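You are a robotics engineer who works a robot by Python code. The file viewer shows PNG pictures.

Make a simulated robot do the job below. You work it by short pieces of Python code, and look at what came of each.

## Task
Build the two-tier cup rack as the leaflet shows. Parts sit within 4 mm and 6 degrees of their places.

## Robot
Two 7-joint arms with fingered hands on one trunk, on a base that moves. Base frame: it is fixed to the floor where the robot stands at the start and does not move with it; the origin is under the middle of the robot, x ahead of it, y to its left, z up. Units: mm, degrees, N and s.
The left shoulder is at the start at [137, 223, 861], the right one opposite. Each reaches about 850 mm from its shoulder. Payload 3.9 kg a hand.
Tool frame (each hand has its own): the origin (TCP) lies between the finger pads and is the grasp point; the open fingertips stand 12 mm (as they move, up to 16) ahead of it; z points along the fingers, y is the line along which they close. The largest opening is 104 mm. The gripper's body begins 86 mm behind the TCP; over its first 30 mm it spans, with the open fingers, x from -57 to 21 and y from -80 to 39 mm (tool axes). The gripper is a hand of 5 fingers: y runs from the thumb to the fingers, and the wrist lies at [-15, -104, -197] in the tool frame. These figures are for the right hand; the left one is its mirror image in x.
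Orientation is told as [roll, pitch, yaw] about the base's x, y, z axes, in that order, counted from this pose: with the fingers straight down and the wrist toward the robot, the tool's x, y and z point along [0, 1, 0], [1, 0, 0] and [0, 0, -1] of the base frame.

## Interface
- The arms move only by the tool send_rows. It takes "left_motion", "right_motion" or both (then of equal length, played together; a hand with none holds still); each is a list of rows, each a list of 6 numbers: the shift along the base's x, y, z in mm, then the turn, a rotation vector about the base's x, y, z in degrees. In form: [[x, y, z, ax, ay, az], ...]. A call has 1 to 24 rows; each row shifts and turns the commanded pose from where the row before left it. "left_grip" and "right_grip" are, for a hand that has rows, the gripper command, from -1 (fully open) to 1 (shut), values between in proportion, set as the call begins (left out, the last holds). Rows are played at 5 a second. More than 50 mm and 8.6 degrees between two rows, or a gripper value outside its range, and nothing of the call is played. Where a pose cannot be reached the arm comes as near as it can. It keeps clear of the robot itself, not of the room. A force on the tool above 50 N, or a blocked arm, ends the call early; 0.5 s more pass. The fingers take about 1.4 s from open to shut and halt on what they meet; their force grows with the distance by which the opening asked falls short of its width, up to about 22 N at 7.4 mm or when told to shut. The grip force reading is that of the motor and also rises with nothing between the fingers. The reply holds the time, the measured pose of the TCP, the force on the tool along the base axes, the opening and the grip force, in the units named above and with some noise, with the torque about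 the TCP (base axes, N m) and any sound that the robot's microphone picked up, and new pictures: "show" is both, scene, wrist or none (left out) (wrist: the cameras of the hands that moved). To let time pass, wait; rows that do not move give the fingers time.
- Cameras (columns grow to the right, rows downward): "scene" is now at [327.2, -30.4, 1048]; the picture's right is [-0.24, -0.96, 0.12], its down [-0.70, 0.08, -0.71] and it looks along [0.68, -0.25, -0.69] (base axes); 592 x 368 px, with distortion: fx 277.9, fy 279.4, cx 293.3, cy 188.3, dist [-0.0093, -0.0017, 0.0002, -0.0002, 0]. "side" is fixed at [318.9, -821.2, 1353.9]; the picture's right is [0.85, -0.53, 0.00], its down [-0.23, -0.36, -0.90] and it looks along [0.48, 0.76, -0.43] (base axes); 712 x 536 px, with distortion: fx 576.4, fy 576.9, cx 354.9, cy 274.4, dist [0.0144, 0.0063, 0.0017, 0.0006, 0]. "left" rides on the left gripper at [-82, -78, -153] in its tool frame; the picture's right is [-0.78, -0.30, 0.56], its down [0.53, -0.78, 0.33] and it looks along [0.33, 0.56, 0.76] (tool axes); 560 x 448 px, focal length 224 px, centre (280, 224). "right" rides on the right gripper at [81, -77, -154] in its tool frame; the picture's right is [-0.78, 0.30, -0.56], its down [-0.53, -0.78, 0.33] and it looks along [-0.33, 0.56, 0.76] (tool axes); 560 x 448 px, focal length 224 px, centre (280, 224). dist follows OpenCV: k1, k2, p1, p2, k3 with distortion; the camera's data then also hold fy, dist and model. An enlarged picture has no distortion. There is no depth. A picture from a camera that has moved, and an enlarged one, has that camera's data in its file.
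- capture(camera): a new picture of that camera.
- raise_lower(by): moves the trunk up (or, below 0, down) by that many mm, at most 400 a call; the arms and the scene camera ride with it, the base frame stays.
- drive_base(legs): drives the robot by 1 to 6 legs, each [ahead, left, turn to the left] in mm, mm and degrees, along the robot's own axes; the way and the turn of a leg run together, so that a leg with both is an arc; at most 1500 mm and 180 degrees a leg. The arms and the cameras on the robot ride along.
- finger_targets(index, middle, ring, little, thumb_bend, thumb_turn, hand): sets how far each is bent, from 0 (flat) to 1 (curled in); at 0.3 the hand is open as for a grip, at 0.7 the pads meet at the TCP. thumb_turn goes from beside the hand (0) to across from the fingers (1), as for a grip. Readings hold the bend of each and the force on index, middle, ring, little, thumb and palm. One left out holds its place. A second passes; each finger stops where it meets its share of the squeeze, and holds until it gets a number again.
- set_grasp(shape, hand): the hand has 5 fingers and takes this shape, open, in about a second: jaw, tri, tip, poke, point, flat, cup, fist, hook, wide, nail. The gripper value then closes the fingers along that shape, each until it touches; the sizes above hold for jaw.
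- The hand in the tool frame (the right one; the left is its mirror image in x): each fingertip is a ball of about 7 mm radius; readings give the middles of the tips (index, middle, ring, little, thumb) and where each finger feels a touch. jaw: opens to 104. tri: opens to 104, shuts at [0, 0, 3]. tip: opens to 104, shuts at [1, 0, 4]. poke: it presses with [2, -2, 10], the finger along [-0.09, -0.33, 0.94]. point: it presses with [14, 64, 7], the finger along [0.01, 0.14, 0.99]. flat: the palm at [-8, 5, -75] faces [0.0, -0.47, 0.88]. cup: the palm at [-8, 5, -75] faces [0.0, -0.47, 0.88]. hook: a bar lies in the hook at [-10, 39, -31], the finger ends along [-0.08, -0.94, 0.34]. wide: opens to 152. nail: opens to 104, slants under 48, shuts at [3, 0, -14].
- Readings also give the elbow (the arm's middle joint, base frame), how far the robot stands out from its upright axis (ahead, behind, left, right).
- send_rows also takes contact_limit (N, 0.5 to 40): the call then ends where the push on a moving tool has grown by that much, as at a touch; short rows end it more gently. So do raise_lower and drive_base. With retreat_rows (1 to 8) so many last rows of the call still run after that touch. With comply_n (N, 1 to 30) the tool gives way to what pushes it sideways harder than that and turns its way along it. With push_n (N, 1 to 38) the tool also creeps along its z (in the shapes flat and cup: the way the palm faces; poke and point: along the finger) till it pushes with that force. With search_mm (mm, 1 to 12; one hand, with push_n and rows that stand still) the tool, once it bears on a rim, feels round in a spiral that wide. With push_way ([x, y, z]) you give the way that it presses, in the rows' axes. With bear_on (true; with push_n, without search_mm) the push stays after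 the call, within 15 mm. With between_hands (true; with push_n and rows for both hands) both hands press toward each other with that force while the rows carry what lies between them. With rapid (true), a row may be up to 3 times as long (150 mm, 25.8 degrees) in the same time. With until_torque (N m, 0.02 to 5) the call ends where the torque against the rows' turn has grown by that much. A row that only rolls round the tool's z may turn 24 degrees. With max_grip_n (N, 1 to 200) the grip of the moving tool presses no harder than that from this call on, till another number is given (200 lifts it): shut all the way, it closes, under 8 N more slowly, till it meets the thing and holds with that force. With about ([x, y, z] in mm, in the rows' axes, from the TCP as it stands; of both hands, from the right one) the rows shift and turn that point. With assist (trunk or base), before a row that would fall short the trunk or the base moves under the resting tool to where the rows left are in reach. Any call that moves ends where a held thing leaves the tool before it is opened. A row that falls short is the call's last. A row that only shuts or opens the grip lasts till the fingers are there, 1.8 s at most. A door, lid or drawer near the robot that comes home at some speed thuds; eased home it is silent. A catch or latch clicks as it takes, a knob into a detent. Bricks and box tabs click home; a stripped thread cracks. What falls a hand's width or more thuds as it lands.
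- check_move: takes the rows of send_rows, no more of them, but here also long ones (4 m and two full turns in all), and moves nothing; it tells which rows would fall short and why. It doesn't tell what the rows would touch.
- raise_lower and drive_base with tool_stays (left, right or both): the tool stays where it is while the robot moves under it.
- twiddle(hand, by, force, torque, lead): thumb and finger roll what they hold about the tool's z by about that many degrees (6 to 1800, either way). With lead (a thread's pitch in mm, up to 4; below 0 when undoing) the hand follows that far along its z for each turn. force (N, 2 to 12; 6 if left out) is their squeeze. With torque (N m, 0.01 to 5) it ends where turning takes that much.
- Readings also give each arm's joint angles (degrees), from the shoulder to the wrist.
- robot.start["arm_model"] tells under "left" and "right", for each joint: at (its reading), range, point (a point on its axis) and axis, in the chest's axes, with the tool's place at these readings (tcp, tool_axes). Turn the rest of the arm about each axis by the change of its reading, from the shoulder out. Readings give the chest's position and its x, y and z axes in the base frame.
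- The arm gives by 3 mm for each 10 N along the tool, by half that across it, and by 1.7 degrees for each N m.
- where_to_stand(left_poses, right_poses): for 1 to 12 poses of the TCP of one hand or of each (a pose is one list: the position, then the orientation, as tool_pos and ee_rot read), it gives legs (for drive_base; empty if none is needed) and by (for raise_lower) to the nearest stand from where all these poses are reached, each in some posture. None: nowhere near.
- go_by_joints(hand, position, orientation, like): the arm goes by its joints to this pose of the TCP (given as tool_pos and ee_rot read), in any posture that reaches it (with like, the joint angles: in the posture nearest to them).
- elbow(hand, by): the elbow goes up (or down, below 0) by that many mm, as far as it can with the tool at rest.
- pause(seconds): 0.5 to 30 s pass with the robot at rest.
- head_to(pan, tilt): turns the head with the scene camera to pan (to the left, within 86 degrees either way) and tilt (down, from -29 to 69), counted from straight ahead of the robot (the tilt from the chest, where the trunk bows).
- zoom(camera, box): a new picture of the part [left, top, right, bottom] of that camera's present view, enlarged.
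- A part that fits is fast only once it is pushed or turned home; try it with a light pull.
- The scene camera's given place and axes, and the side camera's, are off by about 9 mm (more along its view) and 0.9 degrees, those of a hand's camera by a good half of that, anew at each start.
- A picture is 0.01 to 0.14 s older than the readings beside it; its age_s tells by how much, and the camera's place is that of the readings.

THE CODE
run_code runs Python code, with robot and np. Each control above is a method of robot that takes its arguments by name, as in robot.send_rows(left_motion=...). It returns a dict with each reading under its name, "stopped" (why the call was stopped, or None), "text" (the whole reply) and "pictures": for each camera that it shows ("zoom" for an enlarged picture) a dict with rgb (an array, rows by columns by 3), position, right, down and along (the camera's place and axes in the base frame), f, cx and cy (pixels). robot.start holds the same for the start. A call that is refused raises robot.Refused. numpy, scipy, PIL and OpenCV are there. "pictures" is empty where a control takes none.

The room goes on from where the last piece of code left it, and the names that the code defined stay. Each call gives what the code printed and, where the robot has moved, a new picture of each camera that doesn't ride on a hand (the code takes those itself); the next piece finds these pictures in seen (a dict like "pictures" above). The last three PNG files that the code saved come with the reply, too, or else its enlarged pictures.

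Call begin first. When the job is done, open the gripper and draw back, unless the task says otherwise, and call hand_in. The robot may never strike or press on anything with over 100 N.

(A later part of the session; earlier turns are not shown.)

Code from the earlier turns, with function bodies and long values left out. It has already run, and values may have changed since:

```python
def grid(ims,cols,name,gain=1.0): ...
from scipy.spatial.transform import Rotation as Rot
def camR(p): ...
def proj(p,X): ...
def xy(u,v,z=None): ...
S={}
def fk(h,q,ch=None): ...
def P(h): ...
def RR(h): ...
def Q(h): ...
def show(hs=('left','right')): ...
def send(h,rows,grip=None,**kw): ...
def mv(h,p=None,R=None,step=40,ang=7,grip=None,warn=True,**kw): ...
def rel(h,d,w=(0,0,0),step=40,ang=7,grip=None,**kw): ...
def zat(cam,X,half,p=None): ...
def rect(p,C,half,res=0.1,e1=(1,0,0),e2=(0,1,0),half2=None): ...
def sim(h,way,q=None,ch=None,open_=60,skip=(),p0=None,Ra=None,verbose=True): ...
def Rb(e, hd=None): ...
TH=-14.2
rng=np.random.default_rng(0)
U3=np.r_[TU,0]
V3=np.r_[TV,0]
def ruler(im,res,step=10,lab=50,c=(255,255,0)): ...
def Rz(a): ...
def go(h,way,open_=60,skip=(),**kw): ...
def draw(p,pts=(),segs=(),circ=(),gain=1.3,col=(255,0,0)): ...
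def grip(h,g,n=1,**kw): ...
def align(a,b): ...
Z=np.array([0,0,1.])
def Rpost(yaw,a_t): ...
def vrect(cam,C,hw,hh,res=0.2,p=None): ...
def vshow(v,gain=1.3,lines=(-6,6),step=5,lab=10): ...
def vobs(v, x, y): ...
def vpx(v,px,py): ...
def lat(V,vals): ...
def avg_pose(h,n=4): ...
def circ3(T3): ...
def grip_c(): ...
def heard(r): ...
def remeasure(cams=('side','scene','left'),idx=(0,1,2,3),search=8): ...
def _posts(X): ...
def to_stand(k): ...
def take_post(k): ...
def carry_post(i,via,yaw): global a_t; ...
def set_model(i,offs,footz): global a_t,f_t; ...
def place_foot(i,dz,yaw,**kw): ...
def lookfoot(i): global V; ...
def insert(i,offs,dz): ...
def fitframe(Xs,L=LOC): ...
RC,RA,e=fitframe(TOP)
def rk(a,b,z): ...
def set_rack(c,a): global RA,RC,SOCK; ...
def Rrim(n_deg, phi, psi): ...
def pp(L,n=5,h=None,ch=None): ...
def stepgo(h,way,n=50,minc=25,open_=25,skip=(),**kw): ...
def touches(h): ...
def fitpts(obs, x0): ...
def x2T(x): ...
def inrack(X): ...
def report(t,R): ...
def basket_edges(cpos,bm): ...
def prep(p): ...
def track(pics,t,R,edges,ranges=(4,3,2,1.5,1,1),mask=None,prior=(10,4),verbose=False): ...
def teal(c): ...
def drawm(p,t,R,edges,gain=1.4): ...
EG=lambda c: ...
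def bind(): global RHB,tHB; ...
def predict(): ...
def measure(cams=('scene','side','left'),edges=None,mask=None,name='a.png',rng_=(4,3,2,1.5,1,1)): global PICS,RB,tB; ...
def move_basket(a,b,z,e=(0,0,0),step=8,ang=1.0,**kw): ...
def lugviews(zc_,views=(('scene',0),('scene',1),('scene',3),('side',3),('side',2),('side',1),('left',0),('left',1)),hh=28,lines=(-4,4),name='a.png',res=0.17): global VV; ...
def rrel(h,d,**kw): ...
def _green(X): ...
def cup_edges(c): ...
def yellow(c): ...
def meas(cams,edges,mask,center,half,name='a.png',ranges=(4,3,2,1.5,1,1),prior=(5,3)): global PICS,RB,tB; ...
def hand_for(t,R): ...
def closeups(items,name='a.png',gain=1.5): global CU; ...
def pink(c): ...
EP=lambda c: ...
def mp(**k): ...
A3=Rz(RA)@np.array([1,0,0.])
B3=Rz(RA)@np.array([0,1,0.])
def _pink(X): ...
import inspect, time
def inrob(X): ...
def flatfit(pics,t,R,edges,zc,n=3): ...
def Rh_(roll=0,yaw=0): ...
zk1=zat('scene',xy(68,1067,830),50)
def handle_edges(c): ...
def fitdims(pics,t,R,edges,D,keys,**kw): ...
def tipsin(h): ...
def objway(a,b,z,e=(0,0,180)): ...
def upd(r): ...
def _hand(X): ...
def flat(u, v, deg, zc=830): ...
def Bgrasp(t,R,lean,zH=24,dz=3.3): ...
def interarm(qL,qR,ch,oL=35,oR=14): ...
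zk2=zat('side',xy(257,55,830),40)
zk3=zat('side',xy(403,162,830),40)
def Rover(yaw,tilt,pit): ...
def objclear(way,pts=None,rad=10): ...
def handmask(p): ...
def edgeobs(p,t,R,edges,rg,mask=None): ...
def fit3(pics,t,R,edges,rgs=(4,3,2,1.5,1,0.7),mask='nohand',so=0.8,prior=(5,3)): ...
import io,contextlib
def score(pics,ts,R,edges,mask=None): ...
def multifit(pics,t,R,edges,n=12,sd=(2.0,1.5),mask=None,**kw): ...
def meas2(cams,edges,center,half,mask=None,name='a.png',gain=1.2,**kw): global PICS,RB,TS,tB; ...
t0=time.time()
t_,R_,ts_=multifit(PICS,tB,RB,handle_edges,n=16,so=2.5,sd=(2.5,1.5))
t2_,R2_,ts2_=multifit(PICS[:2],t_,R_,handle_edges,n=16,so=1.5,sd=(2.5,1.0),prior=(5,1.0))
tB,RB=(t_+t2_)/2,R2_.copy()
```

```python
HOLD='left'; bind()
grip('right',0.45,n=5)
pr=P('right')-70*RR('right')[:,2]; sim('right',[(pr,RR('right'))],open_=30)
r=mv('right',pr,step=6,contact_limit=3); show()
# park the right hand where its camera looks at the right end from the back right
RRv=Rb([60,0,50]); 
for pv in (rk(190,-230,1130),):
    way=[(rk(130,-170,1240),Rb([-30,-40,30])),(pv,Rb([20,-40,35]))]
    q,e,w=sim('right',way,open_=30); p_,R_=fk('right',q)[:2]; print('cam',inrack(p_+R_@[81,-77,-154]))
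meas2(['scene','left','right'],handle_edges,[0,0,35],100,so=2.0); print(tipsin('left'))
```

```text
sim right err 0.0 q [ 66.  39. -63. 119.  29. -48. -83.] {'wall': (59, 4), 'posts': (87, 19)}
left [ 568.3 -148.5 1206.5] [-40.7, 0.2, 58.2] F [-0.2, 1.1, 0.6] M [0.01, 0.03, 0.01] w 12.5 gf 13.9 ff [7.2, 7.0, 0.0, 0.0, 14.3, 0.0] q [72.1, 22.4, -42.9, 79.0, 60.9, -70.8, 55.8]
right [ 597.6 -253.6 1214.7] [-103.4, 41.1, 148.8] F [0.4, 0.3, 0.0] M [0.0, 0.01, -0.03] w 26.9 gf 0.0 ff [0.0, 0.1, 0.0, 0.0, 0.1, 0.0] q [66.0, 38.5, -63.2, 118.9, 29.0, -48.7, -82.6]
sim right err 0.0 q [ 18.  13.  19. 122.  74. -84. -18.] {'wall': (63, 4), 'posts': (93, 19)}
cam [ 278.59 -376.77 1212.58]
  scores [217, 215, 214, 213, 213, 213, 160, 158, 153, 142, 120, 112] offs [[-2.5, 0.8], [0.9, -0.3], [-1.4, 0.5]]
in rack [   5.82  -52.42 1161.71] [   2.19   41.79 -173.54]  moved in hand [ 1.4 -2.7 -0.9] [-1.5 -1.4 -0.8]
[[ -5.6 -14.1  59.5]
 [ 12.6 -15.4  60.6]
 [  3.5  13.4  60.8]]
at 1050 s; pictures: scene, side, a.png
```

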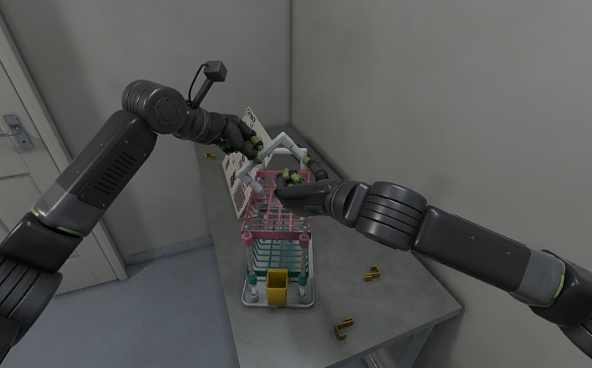

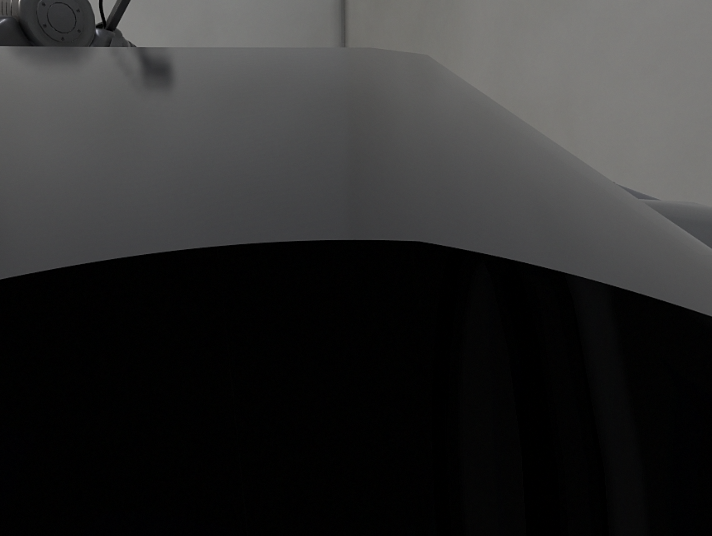

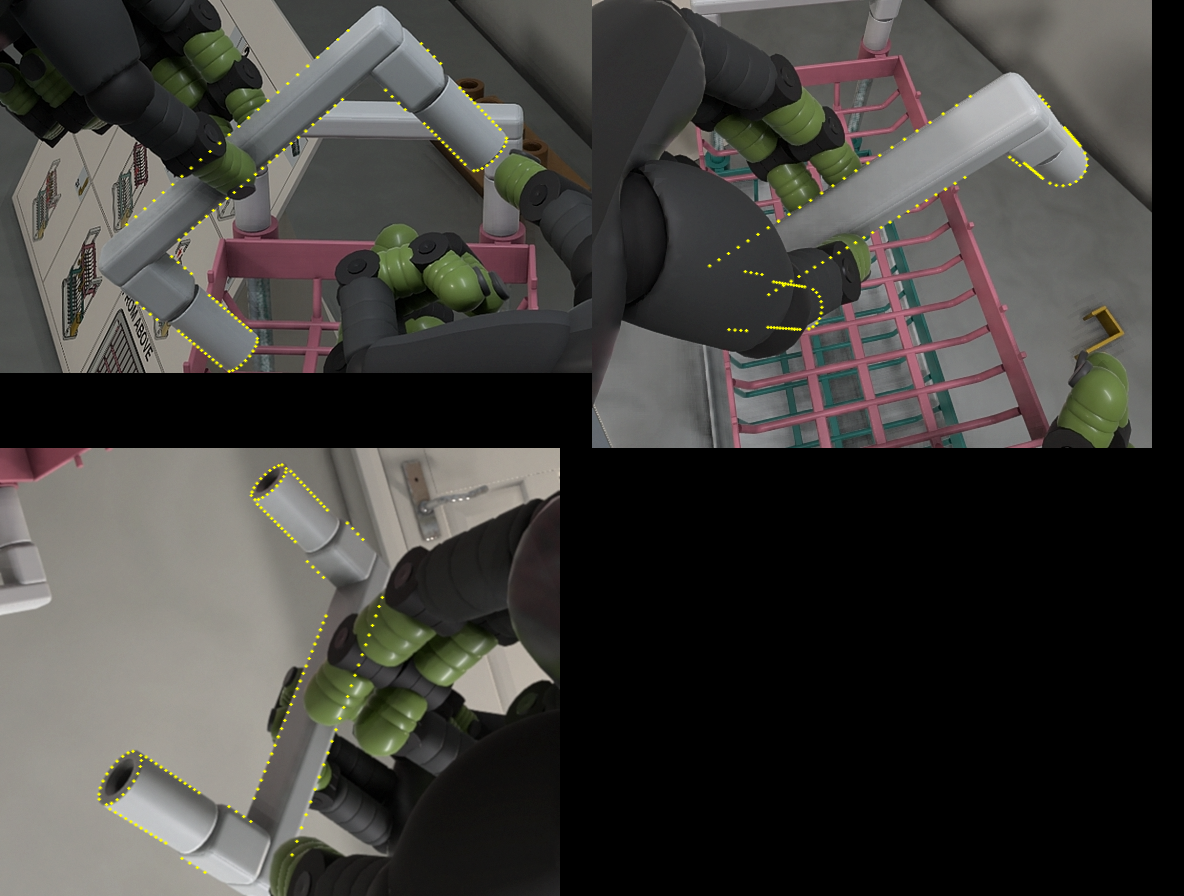

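```python
stepgo('right',way,n=50,open_=30,minc=30,step=25)
wayL=[objway(0,-142.3,1130),objway(0,-142.3,1100),objway(0,-142.3,1056)]
q,e,w=sim('left',wayL,open_=14,skip=('posts',)); objclear(wayL[:1]); print(interarm(q,Q('right'),None))
q,e,w=sim('left',wayL[:1],open_=14)
```

```text
at [ 239.  111. 1243.] elbow [ 315. -181. 1049.] q [ 44.  12. -26. 133.  -1. -91.   4.] {}
 at [ 273.   30. 1132.] elbow [ 341. -337.  986.] q [ 15.  23.  13. 122.  78. -74. -15.] {}
sim left err 0.0 q [ 79.  17. -67.  93.  45. -94.  60.] {'pink': (51, 24)}
object clearance {'posts': 26, 'pink': 52}
(122, (np.int64(10), np.int64(16)))
sim left err 0.0 q [ 86.  14. -63.  89.  50. -99.  57.] {'posts': (100, 25)}
at 1062 s; pictures: scene, side
```

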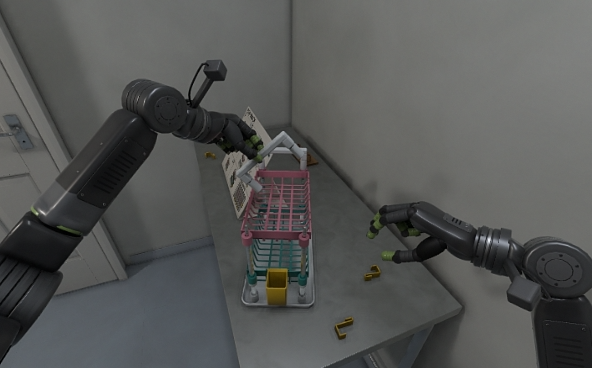

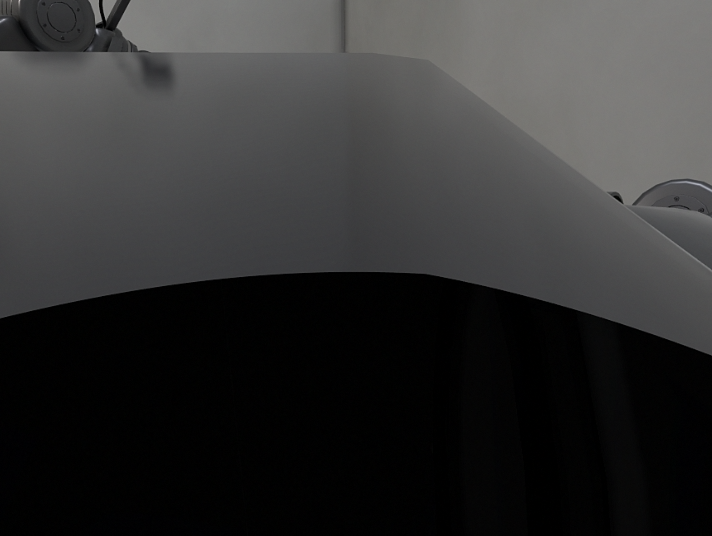

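```python
stepgo('left',[objway(0,-100,1150),objway(0,-142.3,1120)],n=60,open_=14,step=15,ang=4)
move_basket(0,-142.3,1101,(0,0,180),step=5)
meas2(['scene','left','right'],handle_edges,[0,0,20],105,so=2.0,name=None)
HV=(('scene',3),('scene',2),('right',3),('right',2),('left',2))
lugviews(1095,HV,hh=40,lines=(-8.8,-4,4,8.8),res=0.13)
grid([drawm(p,t_,RB,handle_edges,1.2) for p,t_ in zip(PICS,TS)],3,'b.png')
```

```text
at [ 145.  226. 1214.] elbow [-177.   78. 1278.] q [ 89.  10. -62.  77.  49. -96.  50.] {}
 at [ 122.  190. 1183.] elbow [-205.   80. 1250.] q [ 84.  16. -63.  91.  49. -99.  57.] {}
  scores [211, 188, 185, 182, 170, 157, 150, 138, 129, 123, 121, 106] offs [[-2.4, 0.2], [1.1, -0.3], [1.4, 0.7]]
in rack [  -1.87 -141.21 1102.24] [  -0.14   -0.45 -179.61]  moved in hand [-0.2  2.6  0.7] [0.4 0.3 0.3]
at 1070 s; pictures: scene, side, a.png, b.png
```

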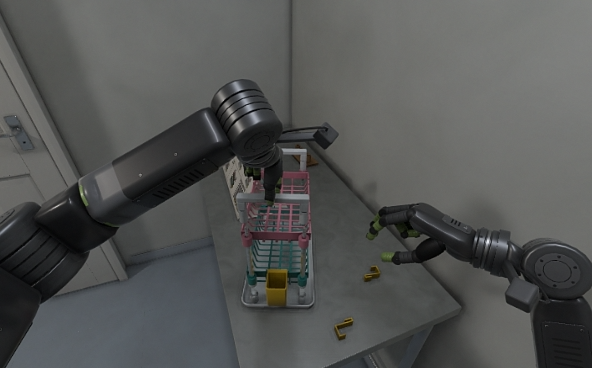

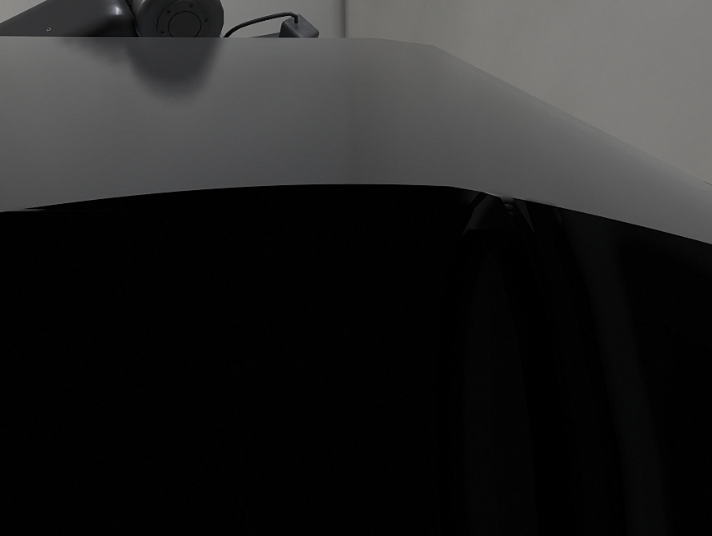

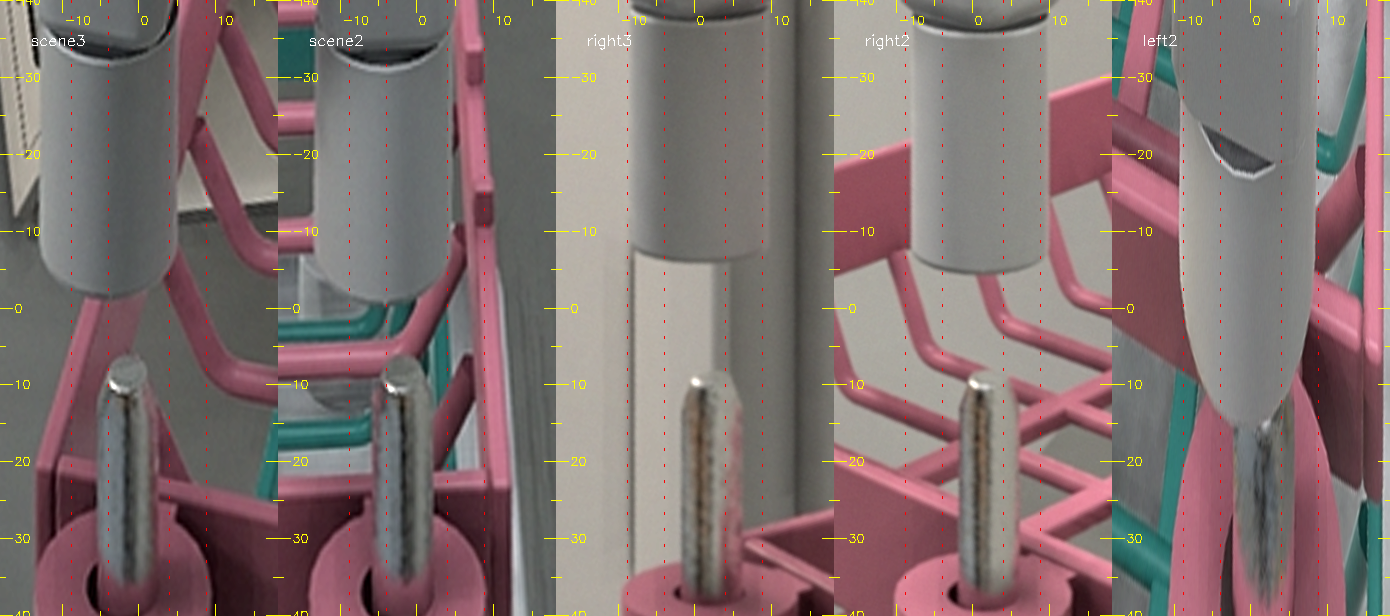

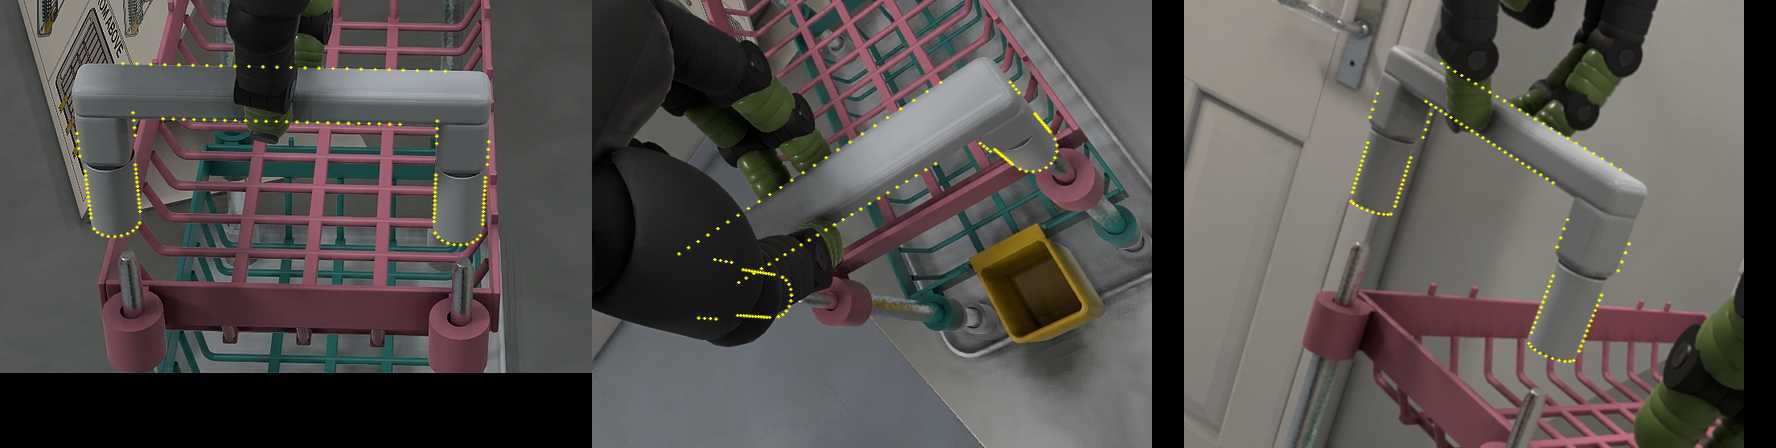

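```python
rel('left',2.4*A3-0.2*B3+[0,0,-11],w=[0,0,-0.4]+0.3*B3,step=3); upd(robot.pause(seconds=1))
lugviews(1088,HV,hh=32,lines=(-8.8,-4,4,8.8),res=0.13)
```

```text
at 1073 s; pictures: scene, side, a.png
```

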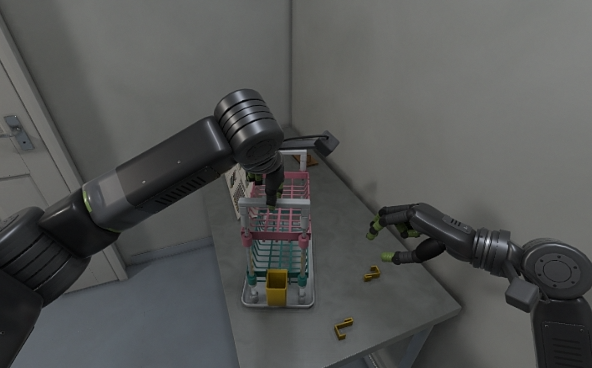

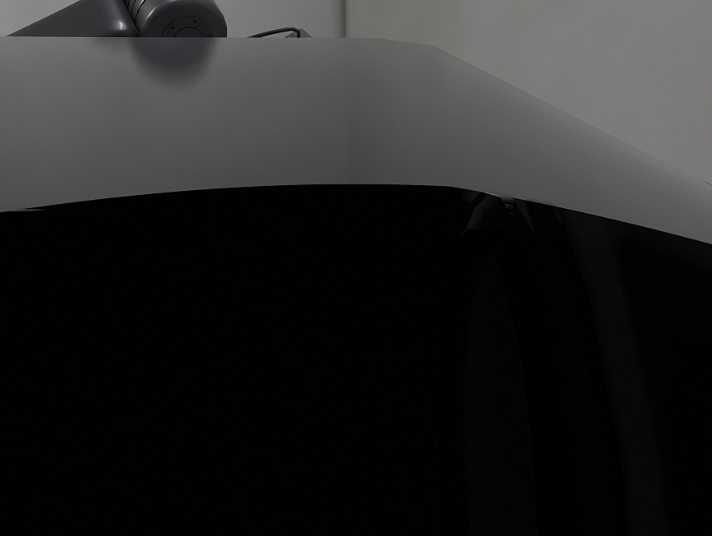

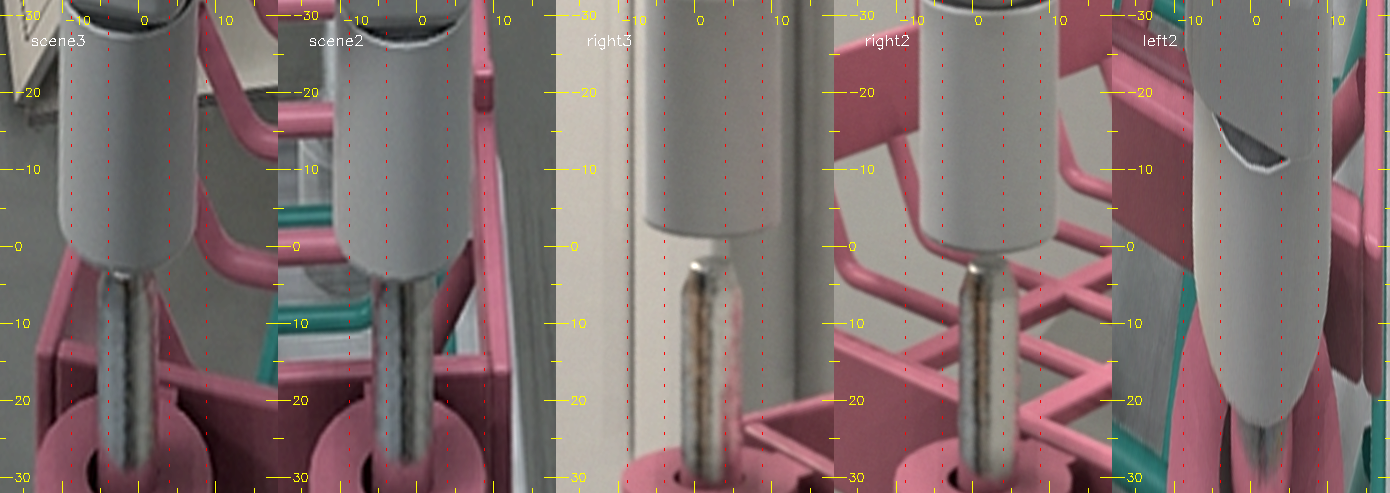

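```python
show(['left'])
r=rel('left',[0,0,-16],step=1.5,contact_limit=3); upd(robot.pause(seconds=0.8)); show(['left']); print(inrack(predict()[0]))
if not r['stopped']:
    r=rel('left',[0,0,-23],step=1.5,contact_limit=5); upd(robot.pause(seconds=1)); show(['left']); print(inrack(predict()[0]),S['left_mean force'])
lugviews(1070,HV,hh=32,lines=(-8.8,-4,4,8.8),res=0.13)
```

```text
left [ 545.5 -241.2 1155. ] [1.2, -0.9, 51.7] F [-0.5, -0.2, -0.2] M [-0.01, -0.02, 0.01] w 12.7 gf 14.0 ff [7.5, 6.8, 0.0, 0.1, 14.3, 0.0] q [81.5, 15.6, -64.2, 92.5, 46.6, -96.7, 57.8]
STOPPED: stopped in row 7 (left hand): the force on the tool changed by as much as was asked; the commanded pose now lies on the row's line, as far along as the tool got
left [ 545.8 -242.5 1146.7] [1.2, -1.0, 51.7] F [-0.1, 0.7, 0.9] M [0.01, 0.01, 0.0] w 12.8 gf 14.0 ff [7.5, 6.6, 0.0, 0.1, 14.0, 0.0] q [80.7, 15.8, -64.4, 93.1, 46.0, -96.5, 58.2]
[   0.65 -141.91 1083.83]
at 1075 s; pictures: scene, side, a.png
```

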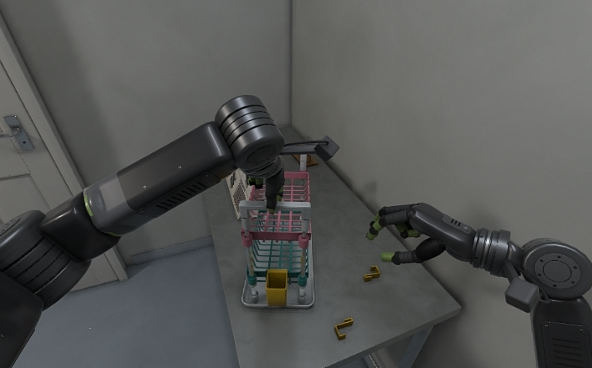

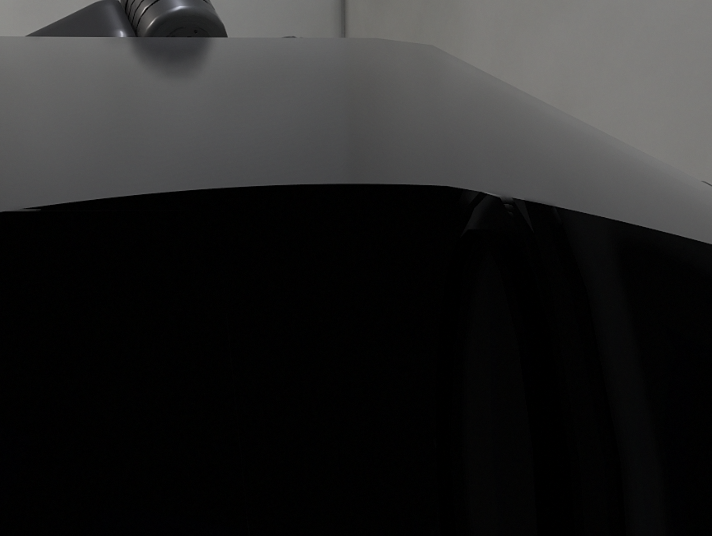

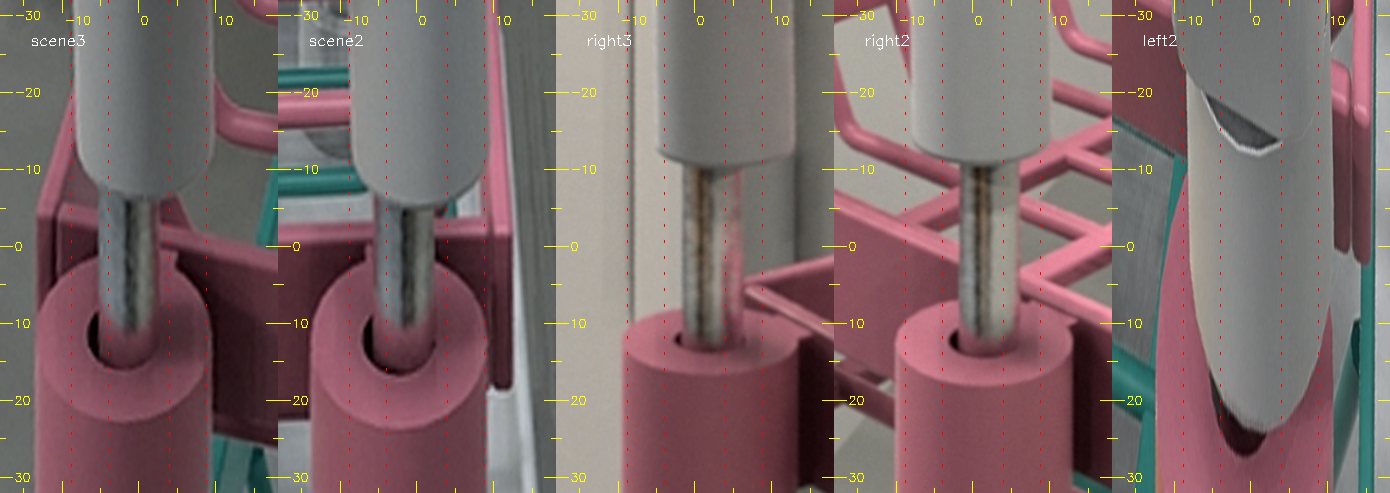

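```python
rel('left',np.array([0,0,3.0])-1.0*A3,step=1.5); upd(robot.pause(seconds=1)); show(['left'])
lugviews(1088,HV,hh=32,lines=(-8.8,-4,4,8.8),res=0.13)
meas2(['scene','left','right'],handle_edges,[0,0,20],105,so=2.0,name=None,n=6,sd=(1,0.5),rgs=(2,1.5,1,0.7))
```

```text
left [ 544.  -243.2 1150.8] [1.2, -0.9, 51.7] F [0.5, 0.0, -0.3] M [-0.03, 0.04, 0.0] w 12.1 gf 14.1 ff [7.8, 6.1, 0.0, 0.0, 14.0, 0.0] q [81.0, 15.9, -64.1, 93.2, 46.3, -96.8, 58.1]
  scores [199, 190, 177, 177, 174, 110] offs [[-2.2, 0.1], [0.8, -0.7], [0.8, 0.5]]
in rack [   1.08 -144.06 1088.45] [  0.01  -0.3  179.86]  moved in hand [ 0.9 -1.2  0.5] [-0.2 -0.2  0.2]
at 1077 s; pictures: scene, side, a.png
```

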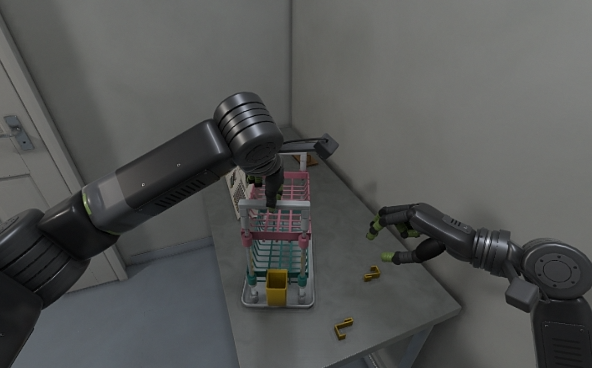

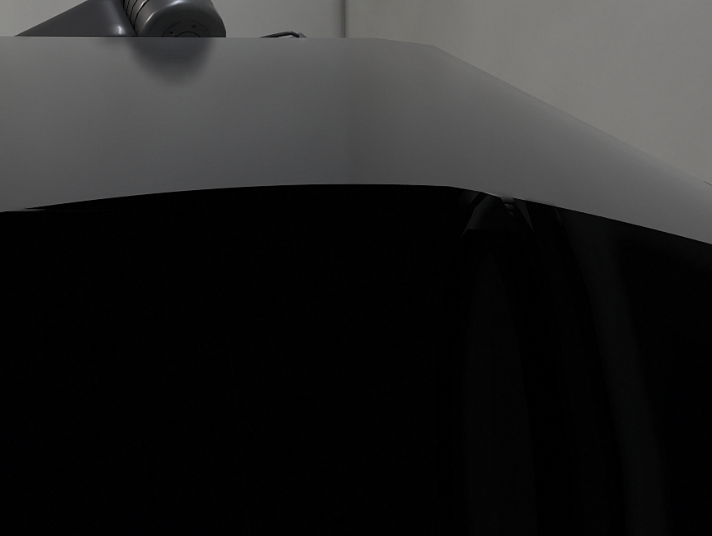

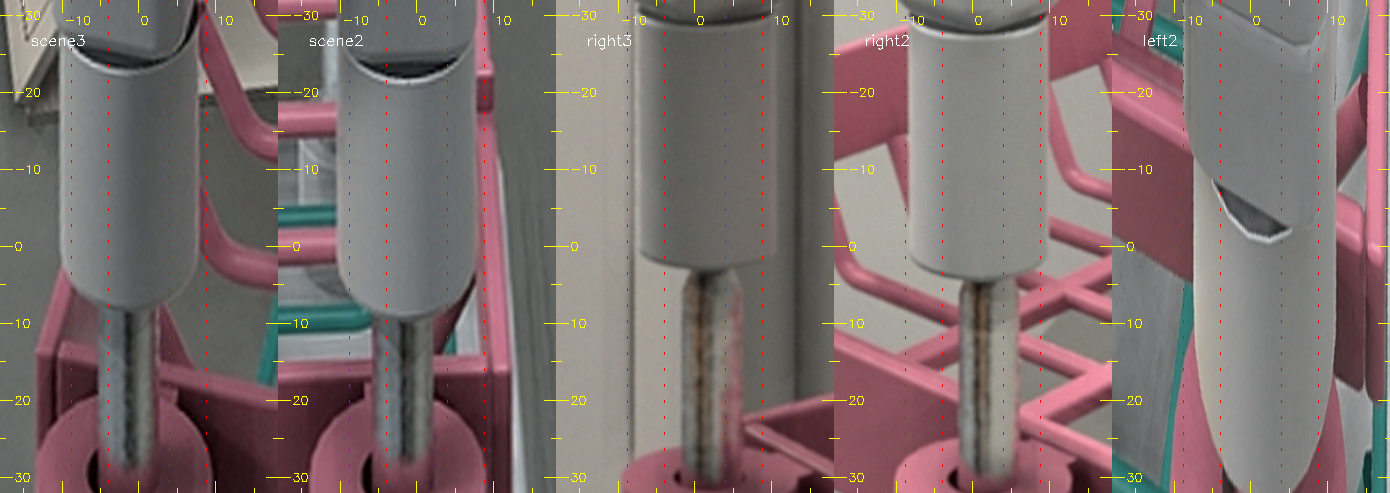

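```python
rel('left',np.array([0,0,-2.0])-0.9*A3+2.2*B3,w=[0,0,0.5],step=1.5,contact_limit=3); upd(robot.pause(seconds=1)); show(['left'])
lugviews(1085,HV,hh=32,lines=(-8.8,-4,4,8.8),res=0.13)
```

```text
left [ 545.8 -240.2 1149.1] [1.3, -0.9, 52.3] F [-0.2, 0.0, -1.3] M [0.05, 0.0, 0.0] w 12.1 gf 13.6 ff [7.9, 6.2, 0.1, 0.1, 14.2, 0.0] q [80.9, 15.8, -64.2, 92.5, 46.0, -96.6, 58.0]
at 1079 s; pictures: scene, side, a.png
```

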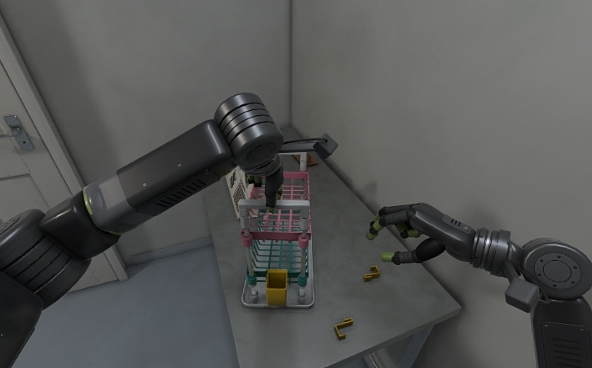

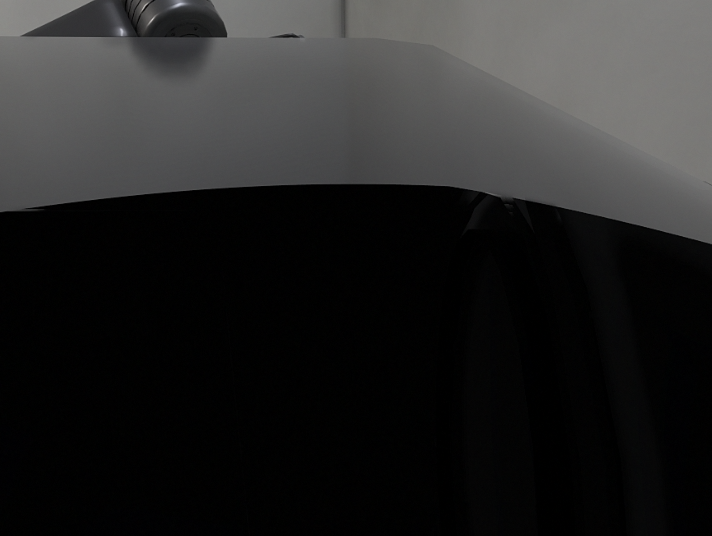

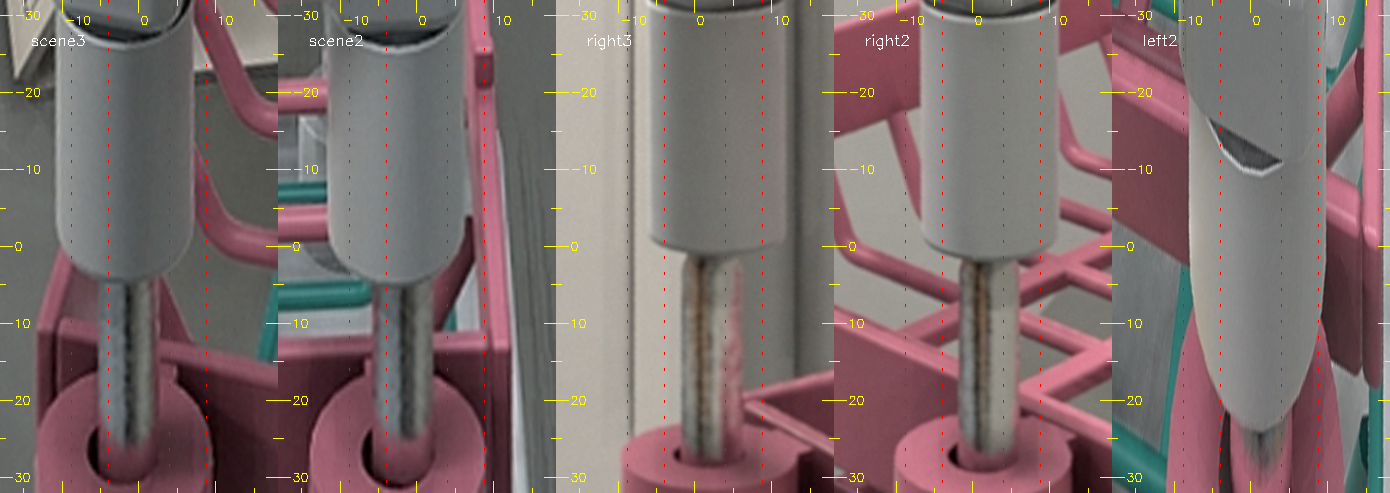

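```python
r=rel('left',np.array([0,0,-8.0]),step=1.5,contact_limit=3); upd(robot.pause(seconds=1)); show(['left']); print(S['left_mean force'],inrack(predict()[0]))
lugviews(1080,HV,hh=32,lines=(-8.8,-4,4,8.8),res=0.13)
```

```text
left [ 546.8 -239.1 1141.2] [1.1, -0.8, 52.3] F [0.5, -0.1, -0.4] M [0.02, -0.05, -0.03] w 12.1 gf 14.5 ff [6.7, 6.9, 0.0, 0.0, 13.9, 0.1] q [80.0, 16.0, -64.6, 92.7, 45.4, -96.0, 58.2]
[-0.27, 0.02, -0.18] [   0.99 -139.17 1078.85]
at 1082 s; pictures: scene, side, a.png
```

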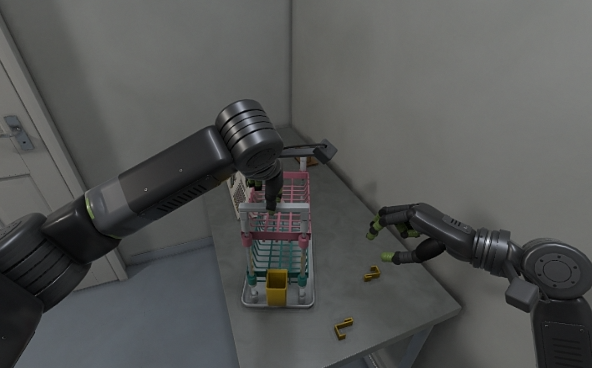

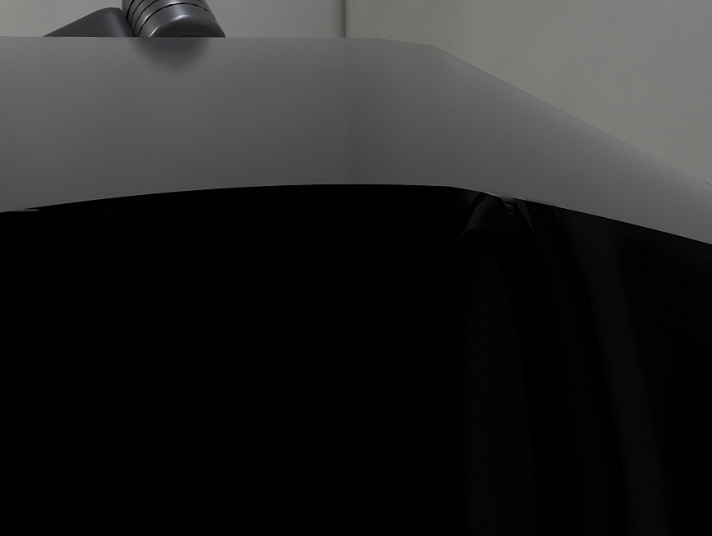

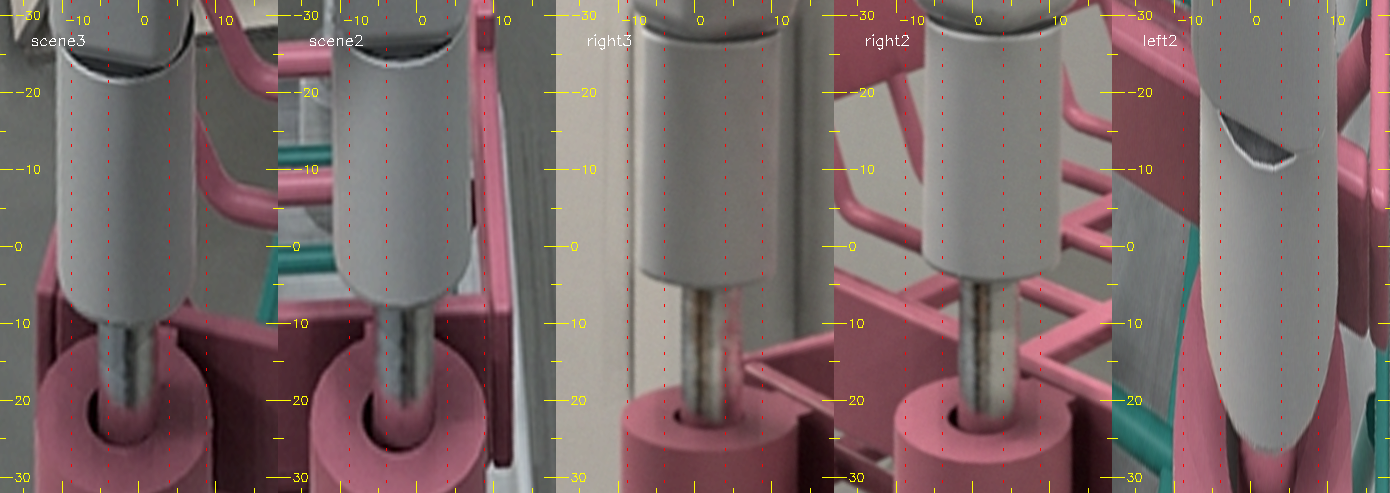

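```python
r=rel('left',np.array([0,0,-25.0]),step=1.5,contact_limit=5); upd(robot.pause(seconds=1)); show(['left']); print(S['left_mean force'],inrack(predict()[0]))
if inrack(predict()[0])[2]<1061:
    p0=P('left').copy(); r=send('left',[[0]*6]*8,push_n=10); show(['left']); print(P('left')-p0)
lugviews(1070,HV,hh=32,lines=(-8.8,-4,4,8.8),res=0.13)
```

```text
STOPPED: stopped in row 17 (left hand): the force on the tool changed by as much as was asked; the commanded pose now lies on the row's line, as far along as the tool got
left [ 545.4 -238.4 1120.5] [1.1, -0.8, 52.3] F [-0.3, -0.7, 1.7] M [0.0, 0.01, -0.05] w 12.3 gf 14.3 ff [6.7, 7.0, 0.0, 0.0, 14.2, 0.0] q [77.8, 16.3, -65.6, 93.3, 43.6, -94.5, 58.8]
[-0.09, -1.14, 1.57] [  -0.56 -139.45 1058.15]
left [ 546.6 -238.9 1121.4] [1.1, -1.2, 52.3] F [-0.2, -1.9, 11.2] M [-0.03, -0.01, 0.05] w 12.4 gf 14.1 ff [6.8, 7.3, 0.0, 0.1, 16.3, 0.1] q [77.5, 16.4, -65.6, 93.3, 43.2, -94.1, 58.8]
[ 1.2 -0.5  0.9]
at 1088 s; pictures: scene, side, a.png
```

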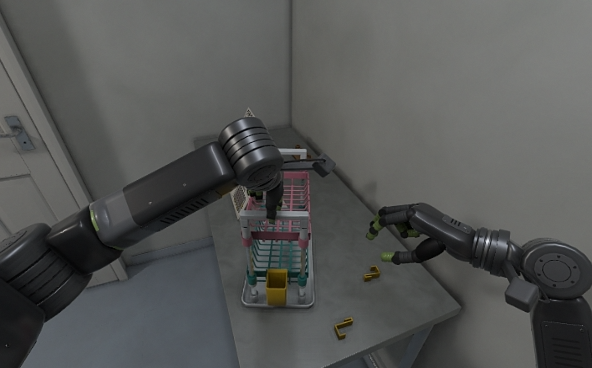

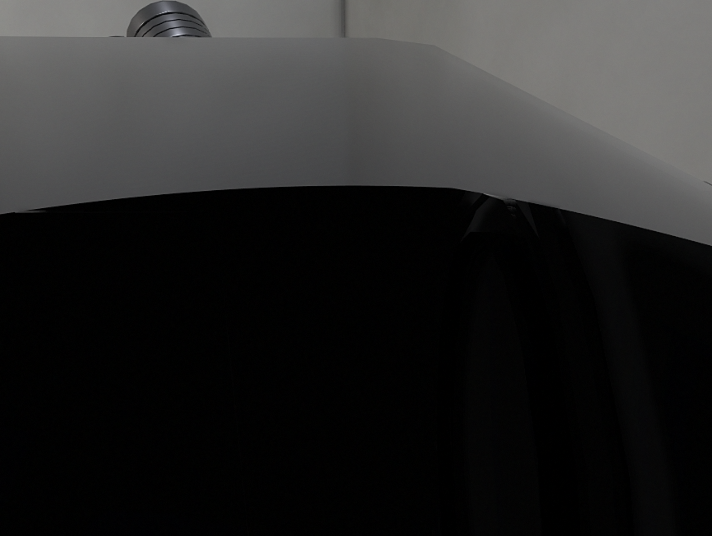

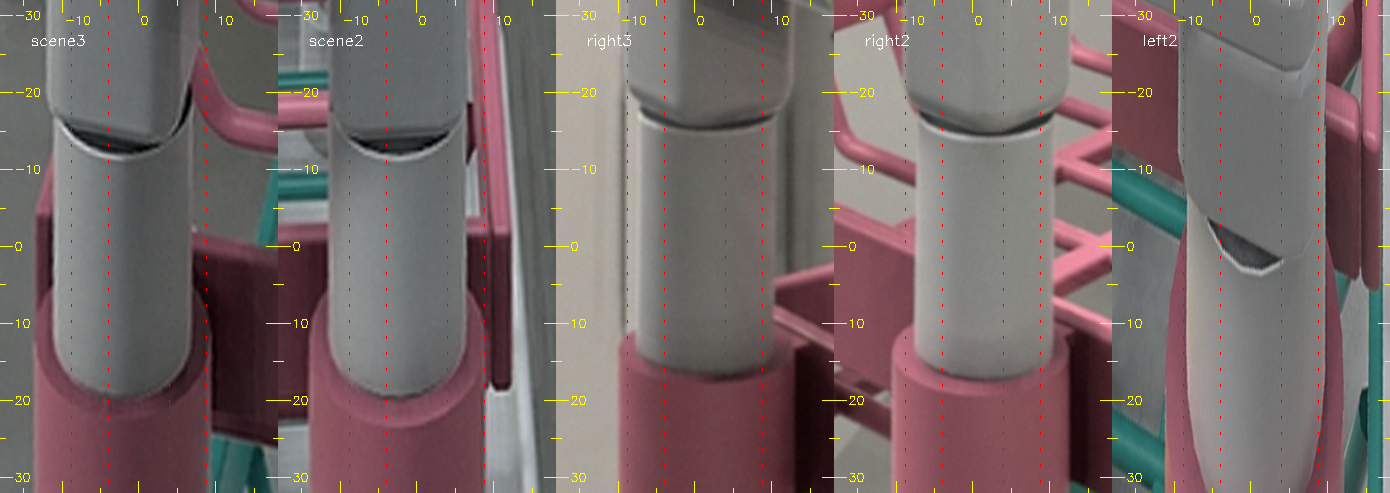

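```python
for k in range(6):
    upd(robot.pause(seconds=0.7)); f=S['left_mean force'][2]; print(f)
    if f<2.5: break
    rel('left',[0,0,min(2.5,max(0.8,(f-1)*0.3))])
grip('left',0.4,n=5); rel('left',[0,0,30],step=6); rel('left',[0,0,50],step=15); show(['left'])
HB=[143,-142]
stepgo('left',[(rk(-170,-120,1220),Rb([-15,-15,-15]))],n=80,open_=30)
closeups([('scene',rk(0,-142,1090),110),('right',rk(0,-142,1080),110),('left',rk(-40,-60,1060),150),('scene',xy(330,110,830),110)],gain=1.3)
```

```text
10.09
5.96
4.24
1.44
left [ 547.1 -238.9 1198.3] [1.3, -0.9, 52.3] F [0.5, -0.5, 1.2] M [-0.01, 0.0, 0.0] w 29.4 gf 0.0 ff [0.0, 0.0, 0.1, 0.0, 0.0, 0.1] q [85.3, 13.5, -60.5, 89.1, 48.4, -100.5, 55.1]
 at [ -21.  267. 1222.] elbow [-379.   48. 1203.] q [ 71.  44. -42.  99.  66. -72.  31.] {}
at 1101 s; pictures: scene, side, a.png
```

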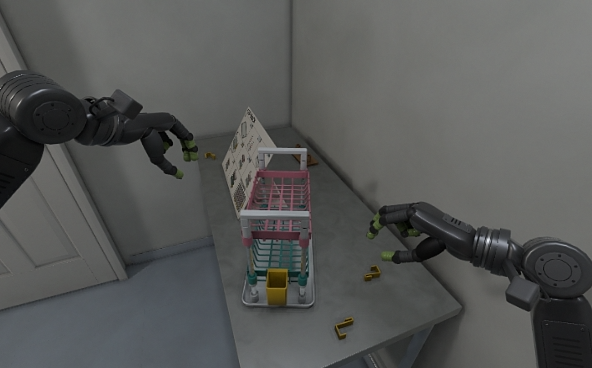

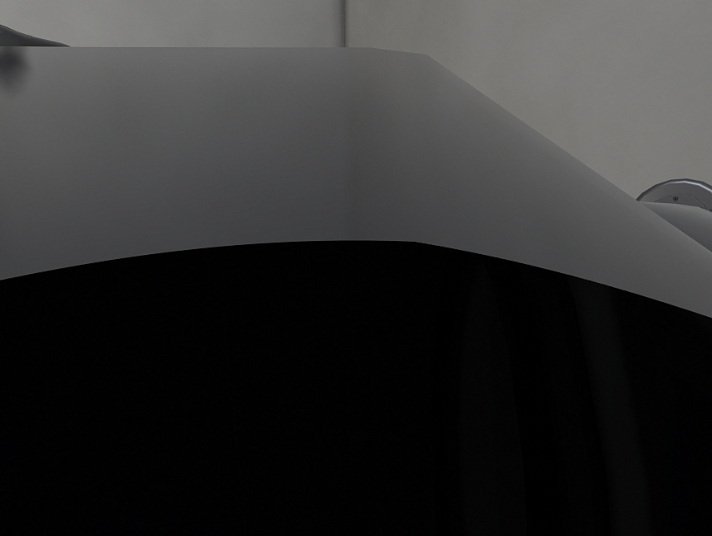

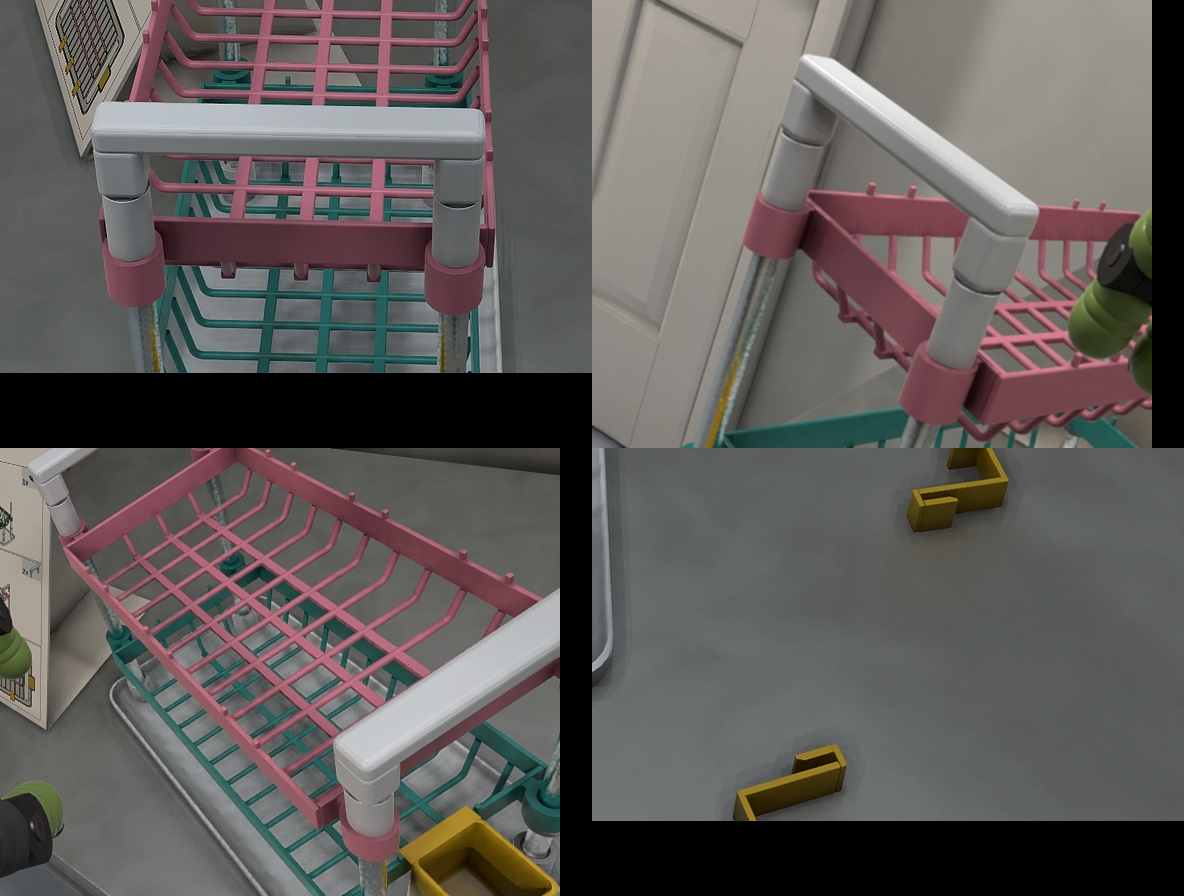

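```python
KD=dict(p=2.7,s=3.8,L=44.8,lip=13.0,J=27.0,up=16.5,w=9.0)
def hook_boxes():
    p,s,L,lip,J,up,w=[KD[k] for k in('p','s','L','lip','J','up','w')]; h=s/2
    return np.array([[[-h-p,-w,-L],[-h,w,p]],[[-h-p,-w,0],[h+p,w,p]],[[h,-w,-lip],[h+p,w,p]],[[-h-J,-w,-L],[-h,w,-L+p]],[[-h-J,-w,-L],[-h-J+p,w,-L+up]]],float)
def hook_prof():
    p,s,L,lip,J,up,w=[KD[k] for k in('p','s','L','lip','J','up','w')]; h=s/2
    return np.array([(-h-p,p),(h+p,p),(h+p,-lip),(h+1.3,-lip),(h,-lip+3),(h,0),(-h,0),(-h,-L),(-h-J,-L),(-h-J,-L+up),(-h-J+p,-L+up),(-h-J+p,-L+p),(-h-p,-L+p)],float)
def _hit(c,X,B,tmax):
    d=X-c; d=np.where(np.abs(d)<1e-9,1e-9,d); hit=np.zeros(len(X),bool)
    for lo,hi in B:
        t1=(lo-c)/d;t2=(hi-c)/d; tn=np.minimum(t1,t2).max(1); tf=np.maximum(t1,t2).min(1); hit|=(tn<tf)&(tn<tmax)
    return hit
_KN=None
def hook_all():
    global _KN
    Pf=hook_prof(); w=KD['w']; pts=[];tan=[]
    if _KN is None: _KN=[max(1,int(np.linalg.norm(Pf[(i+1)%len(Pf)]-Pf[i])/1.8)) for i in range(len(Pf))]
    for i in range(len(Pf)):
        a,b=Pf[i],Pf[(i+1)%len(Pf)]; n=_KN[i]; e=(b-a)/np.linalg.norm(b-a)
        for s in(np.arange(n)+0.5)/n:
            q=a+(b-a)*s
            for y in(-w,w): pts.append([q[0],y,q[1]]); tan.append([e[0],0,e[1]])
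        for y in np.linspace(-0.85,0.85,9): pts.append([a[0],y*w,a[1]]); tan.append([0,1,0])
    return np.array(pts),np.array(tan,float)
_KS={}
def hook_edges(c):
    pts,tan=hook_all(); key=tuple(np.round(c,3))
    if key not in _KS:
        B=hook_boxes(); d=pts-c; n=np.cross(d,tan); n/=np.maximum(np.linalg.norm(n,axis=1),1e-9)[:,None]
        a=_hit(c,pts+0.5*n,B,9)|_hit(c,pts+1.5*n,B,9); b=_hit(c,pts-0.5*n,B,9)|_hit(c,pts-1.5*n,B,9)
        if len(_KS)>300: _KS.clear()
        _KS[key]=a^b
    k=_KS[key]; return pts[k],tan[k]
def lying(u,v,deg,zc=830.2):
    zK=Rz(TH+deg)@np.array([1,0,0.]); return xy(u,v,zc),np.c_[np.cross(Z,zK),Z,zK]
KK={}
for n,z,g in((2,zk2,(277,63,-3)),(3,zk3,(383,157,171)),(1,zk1,(80,1045,-45))):
    KK[n]=lying(*g)
ims=[ruler(rect(z,xy(u,v,839.2),45,0.15,-V3,-U3),0.15,5,10) for z,(u,v) in((zk2,(255,55)),(zk3,(403,160)),(zk1,(68,1067)))]
grid(ims,3,'a.png',1.4)
```

```text
at 1101 s; pictures: a.png
```

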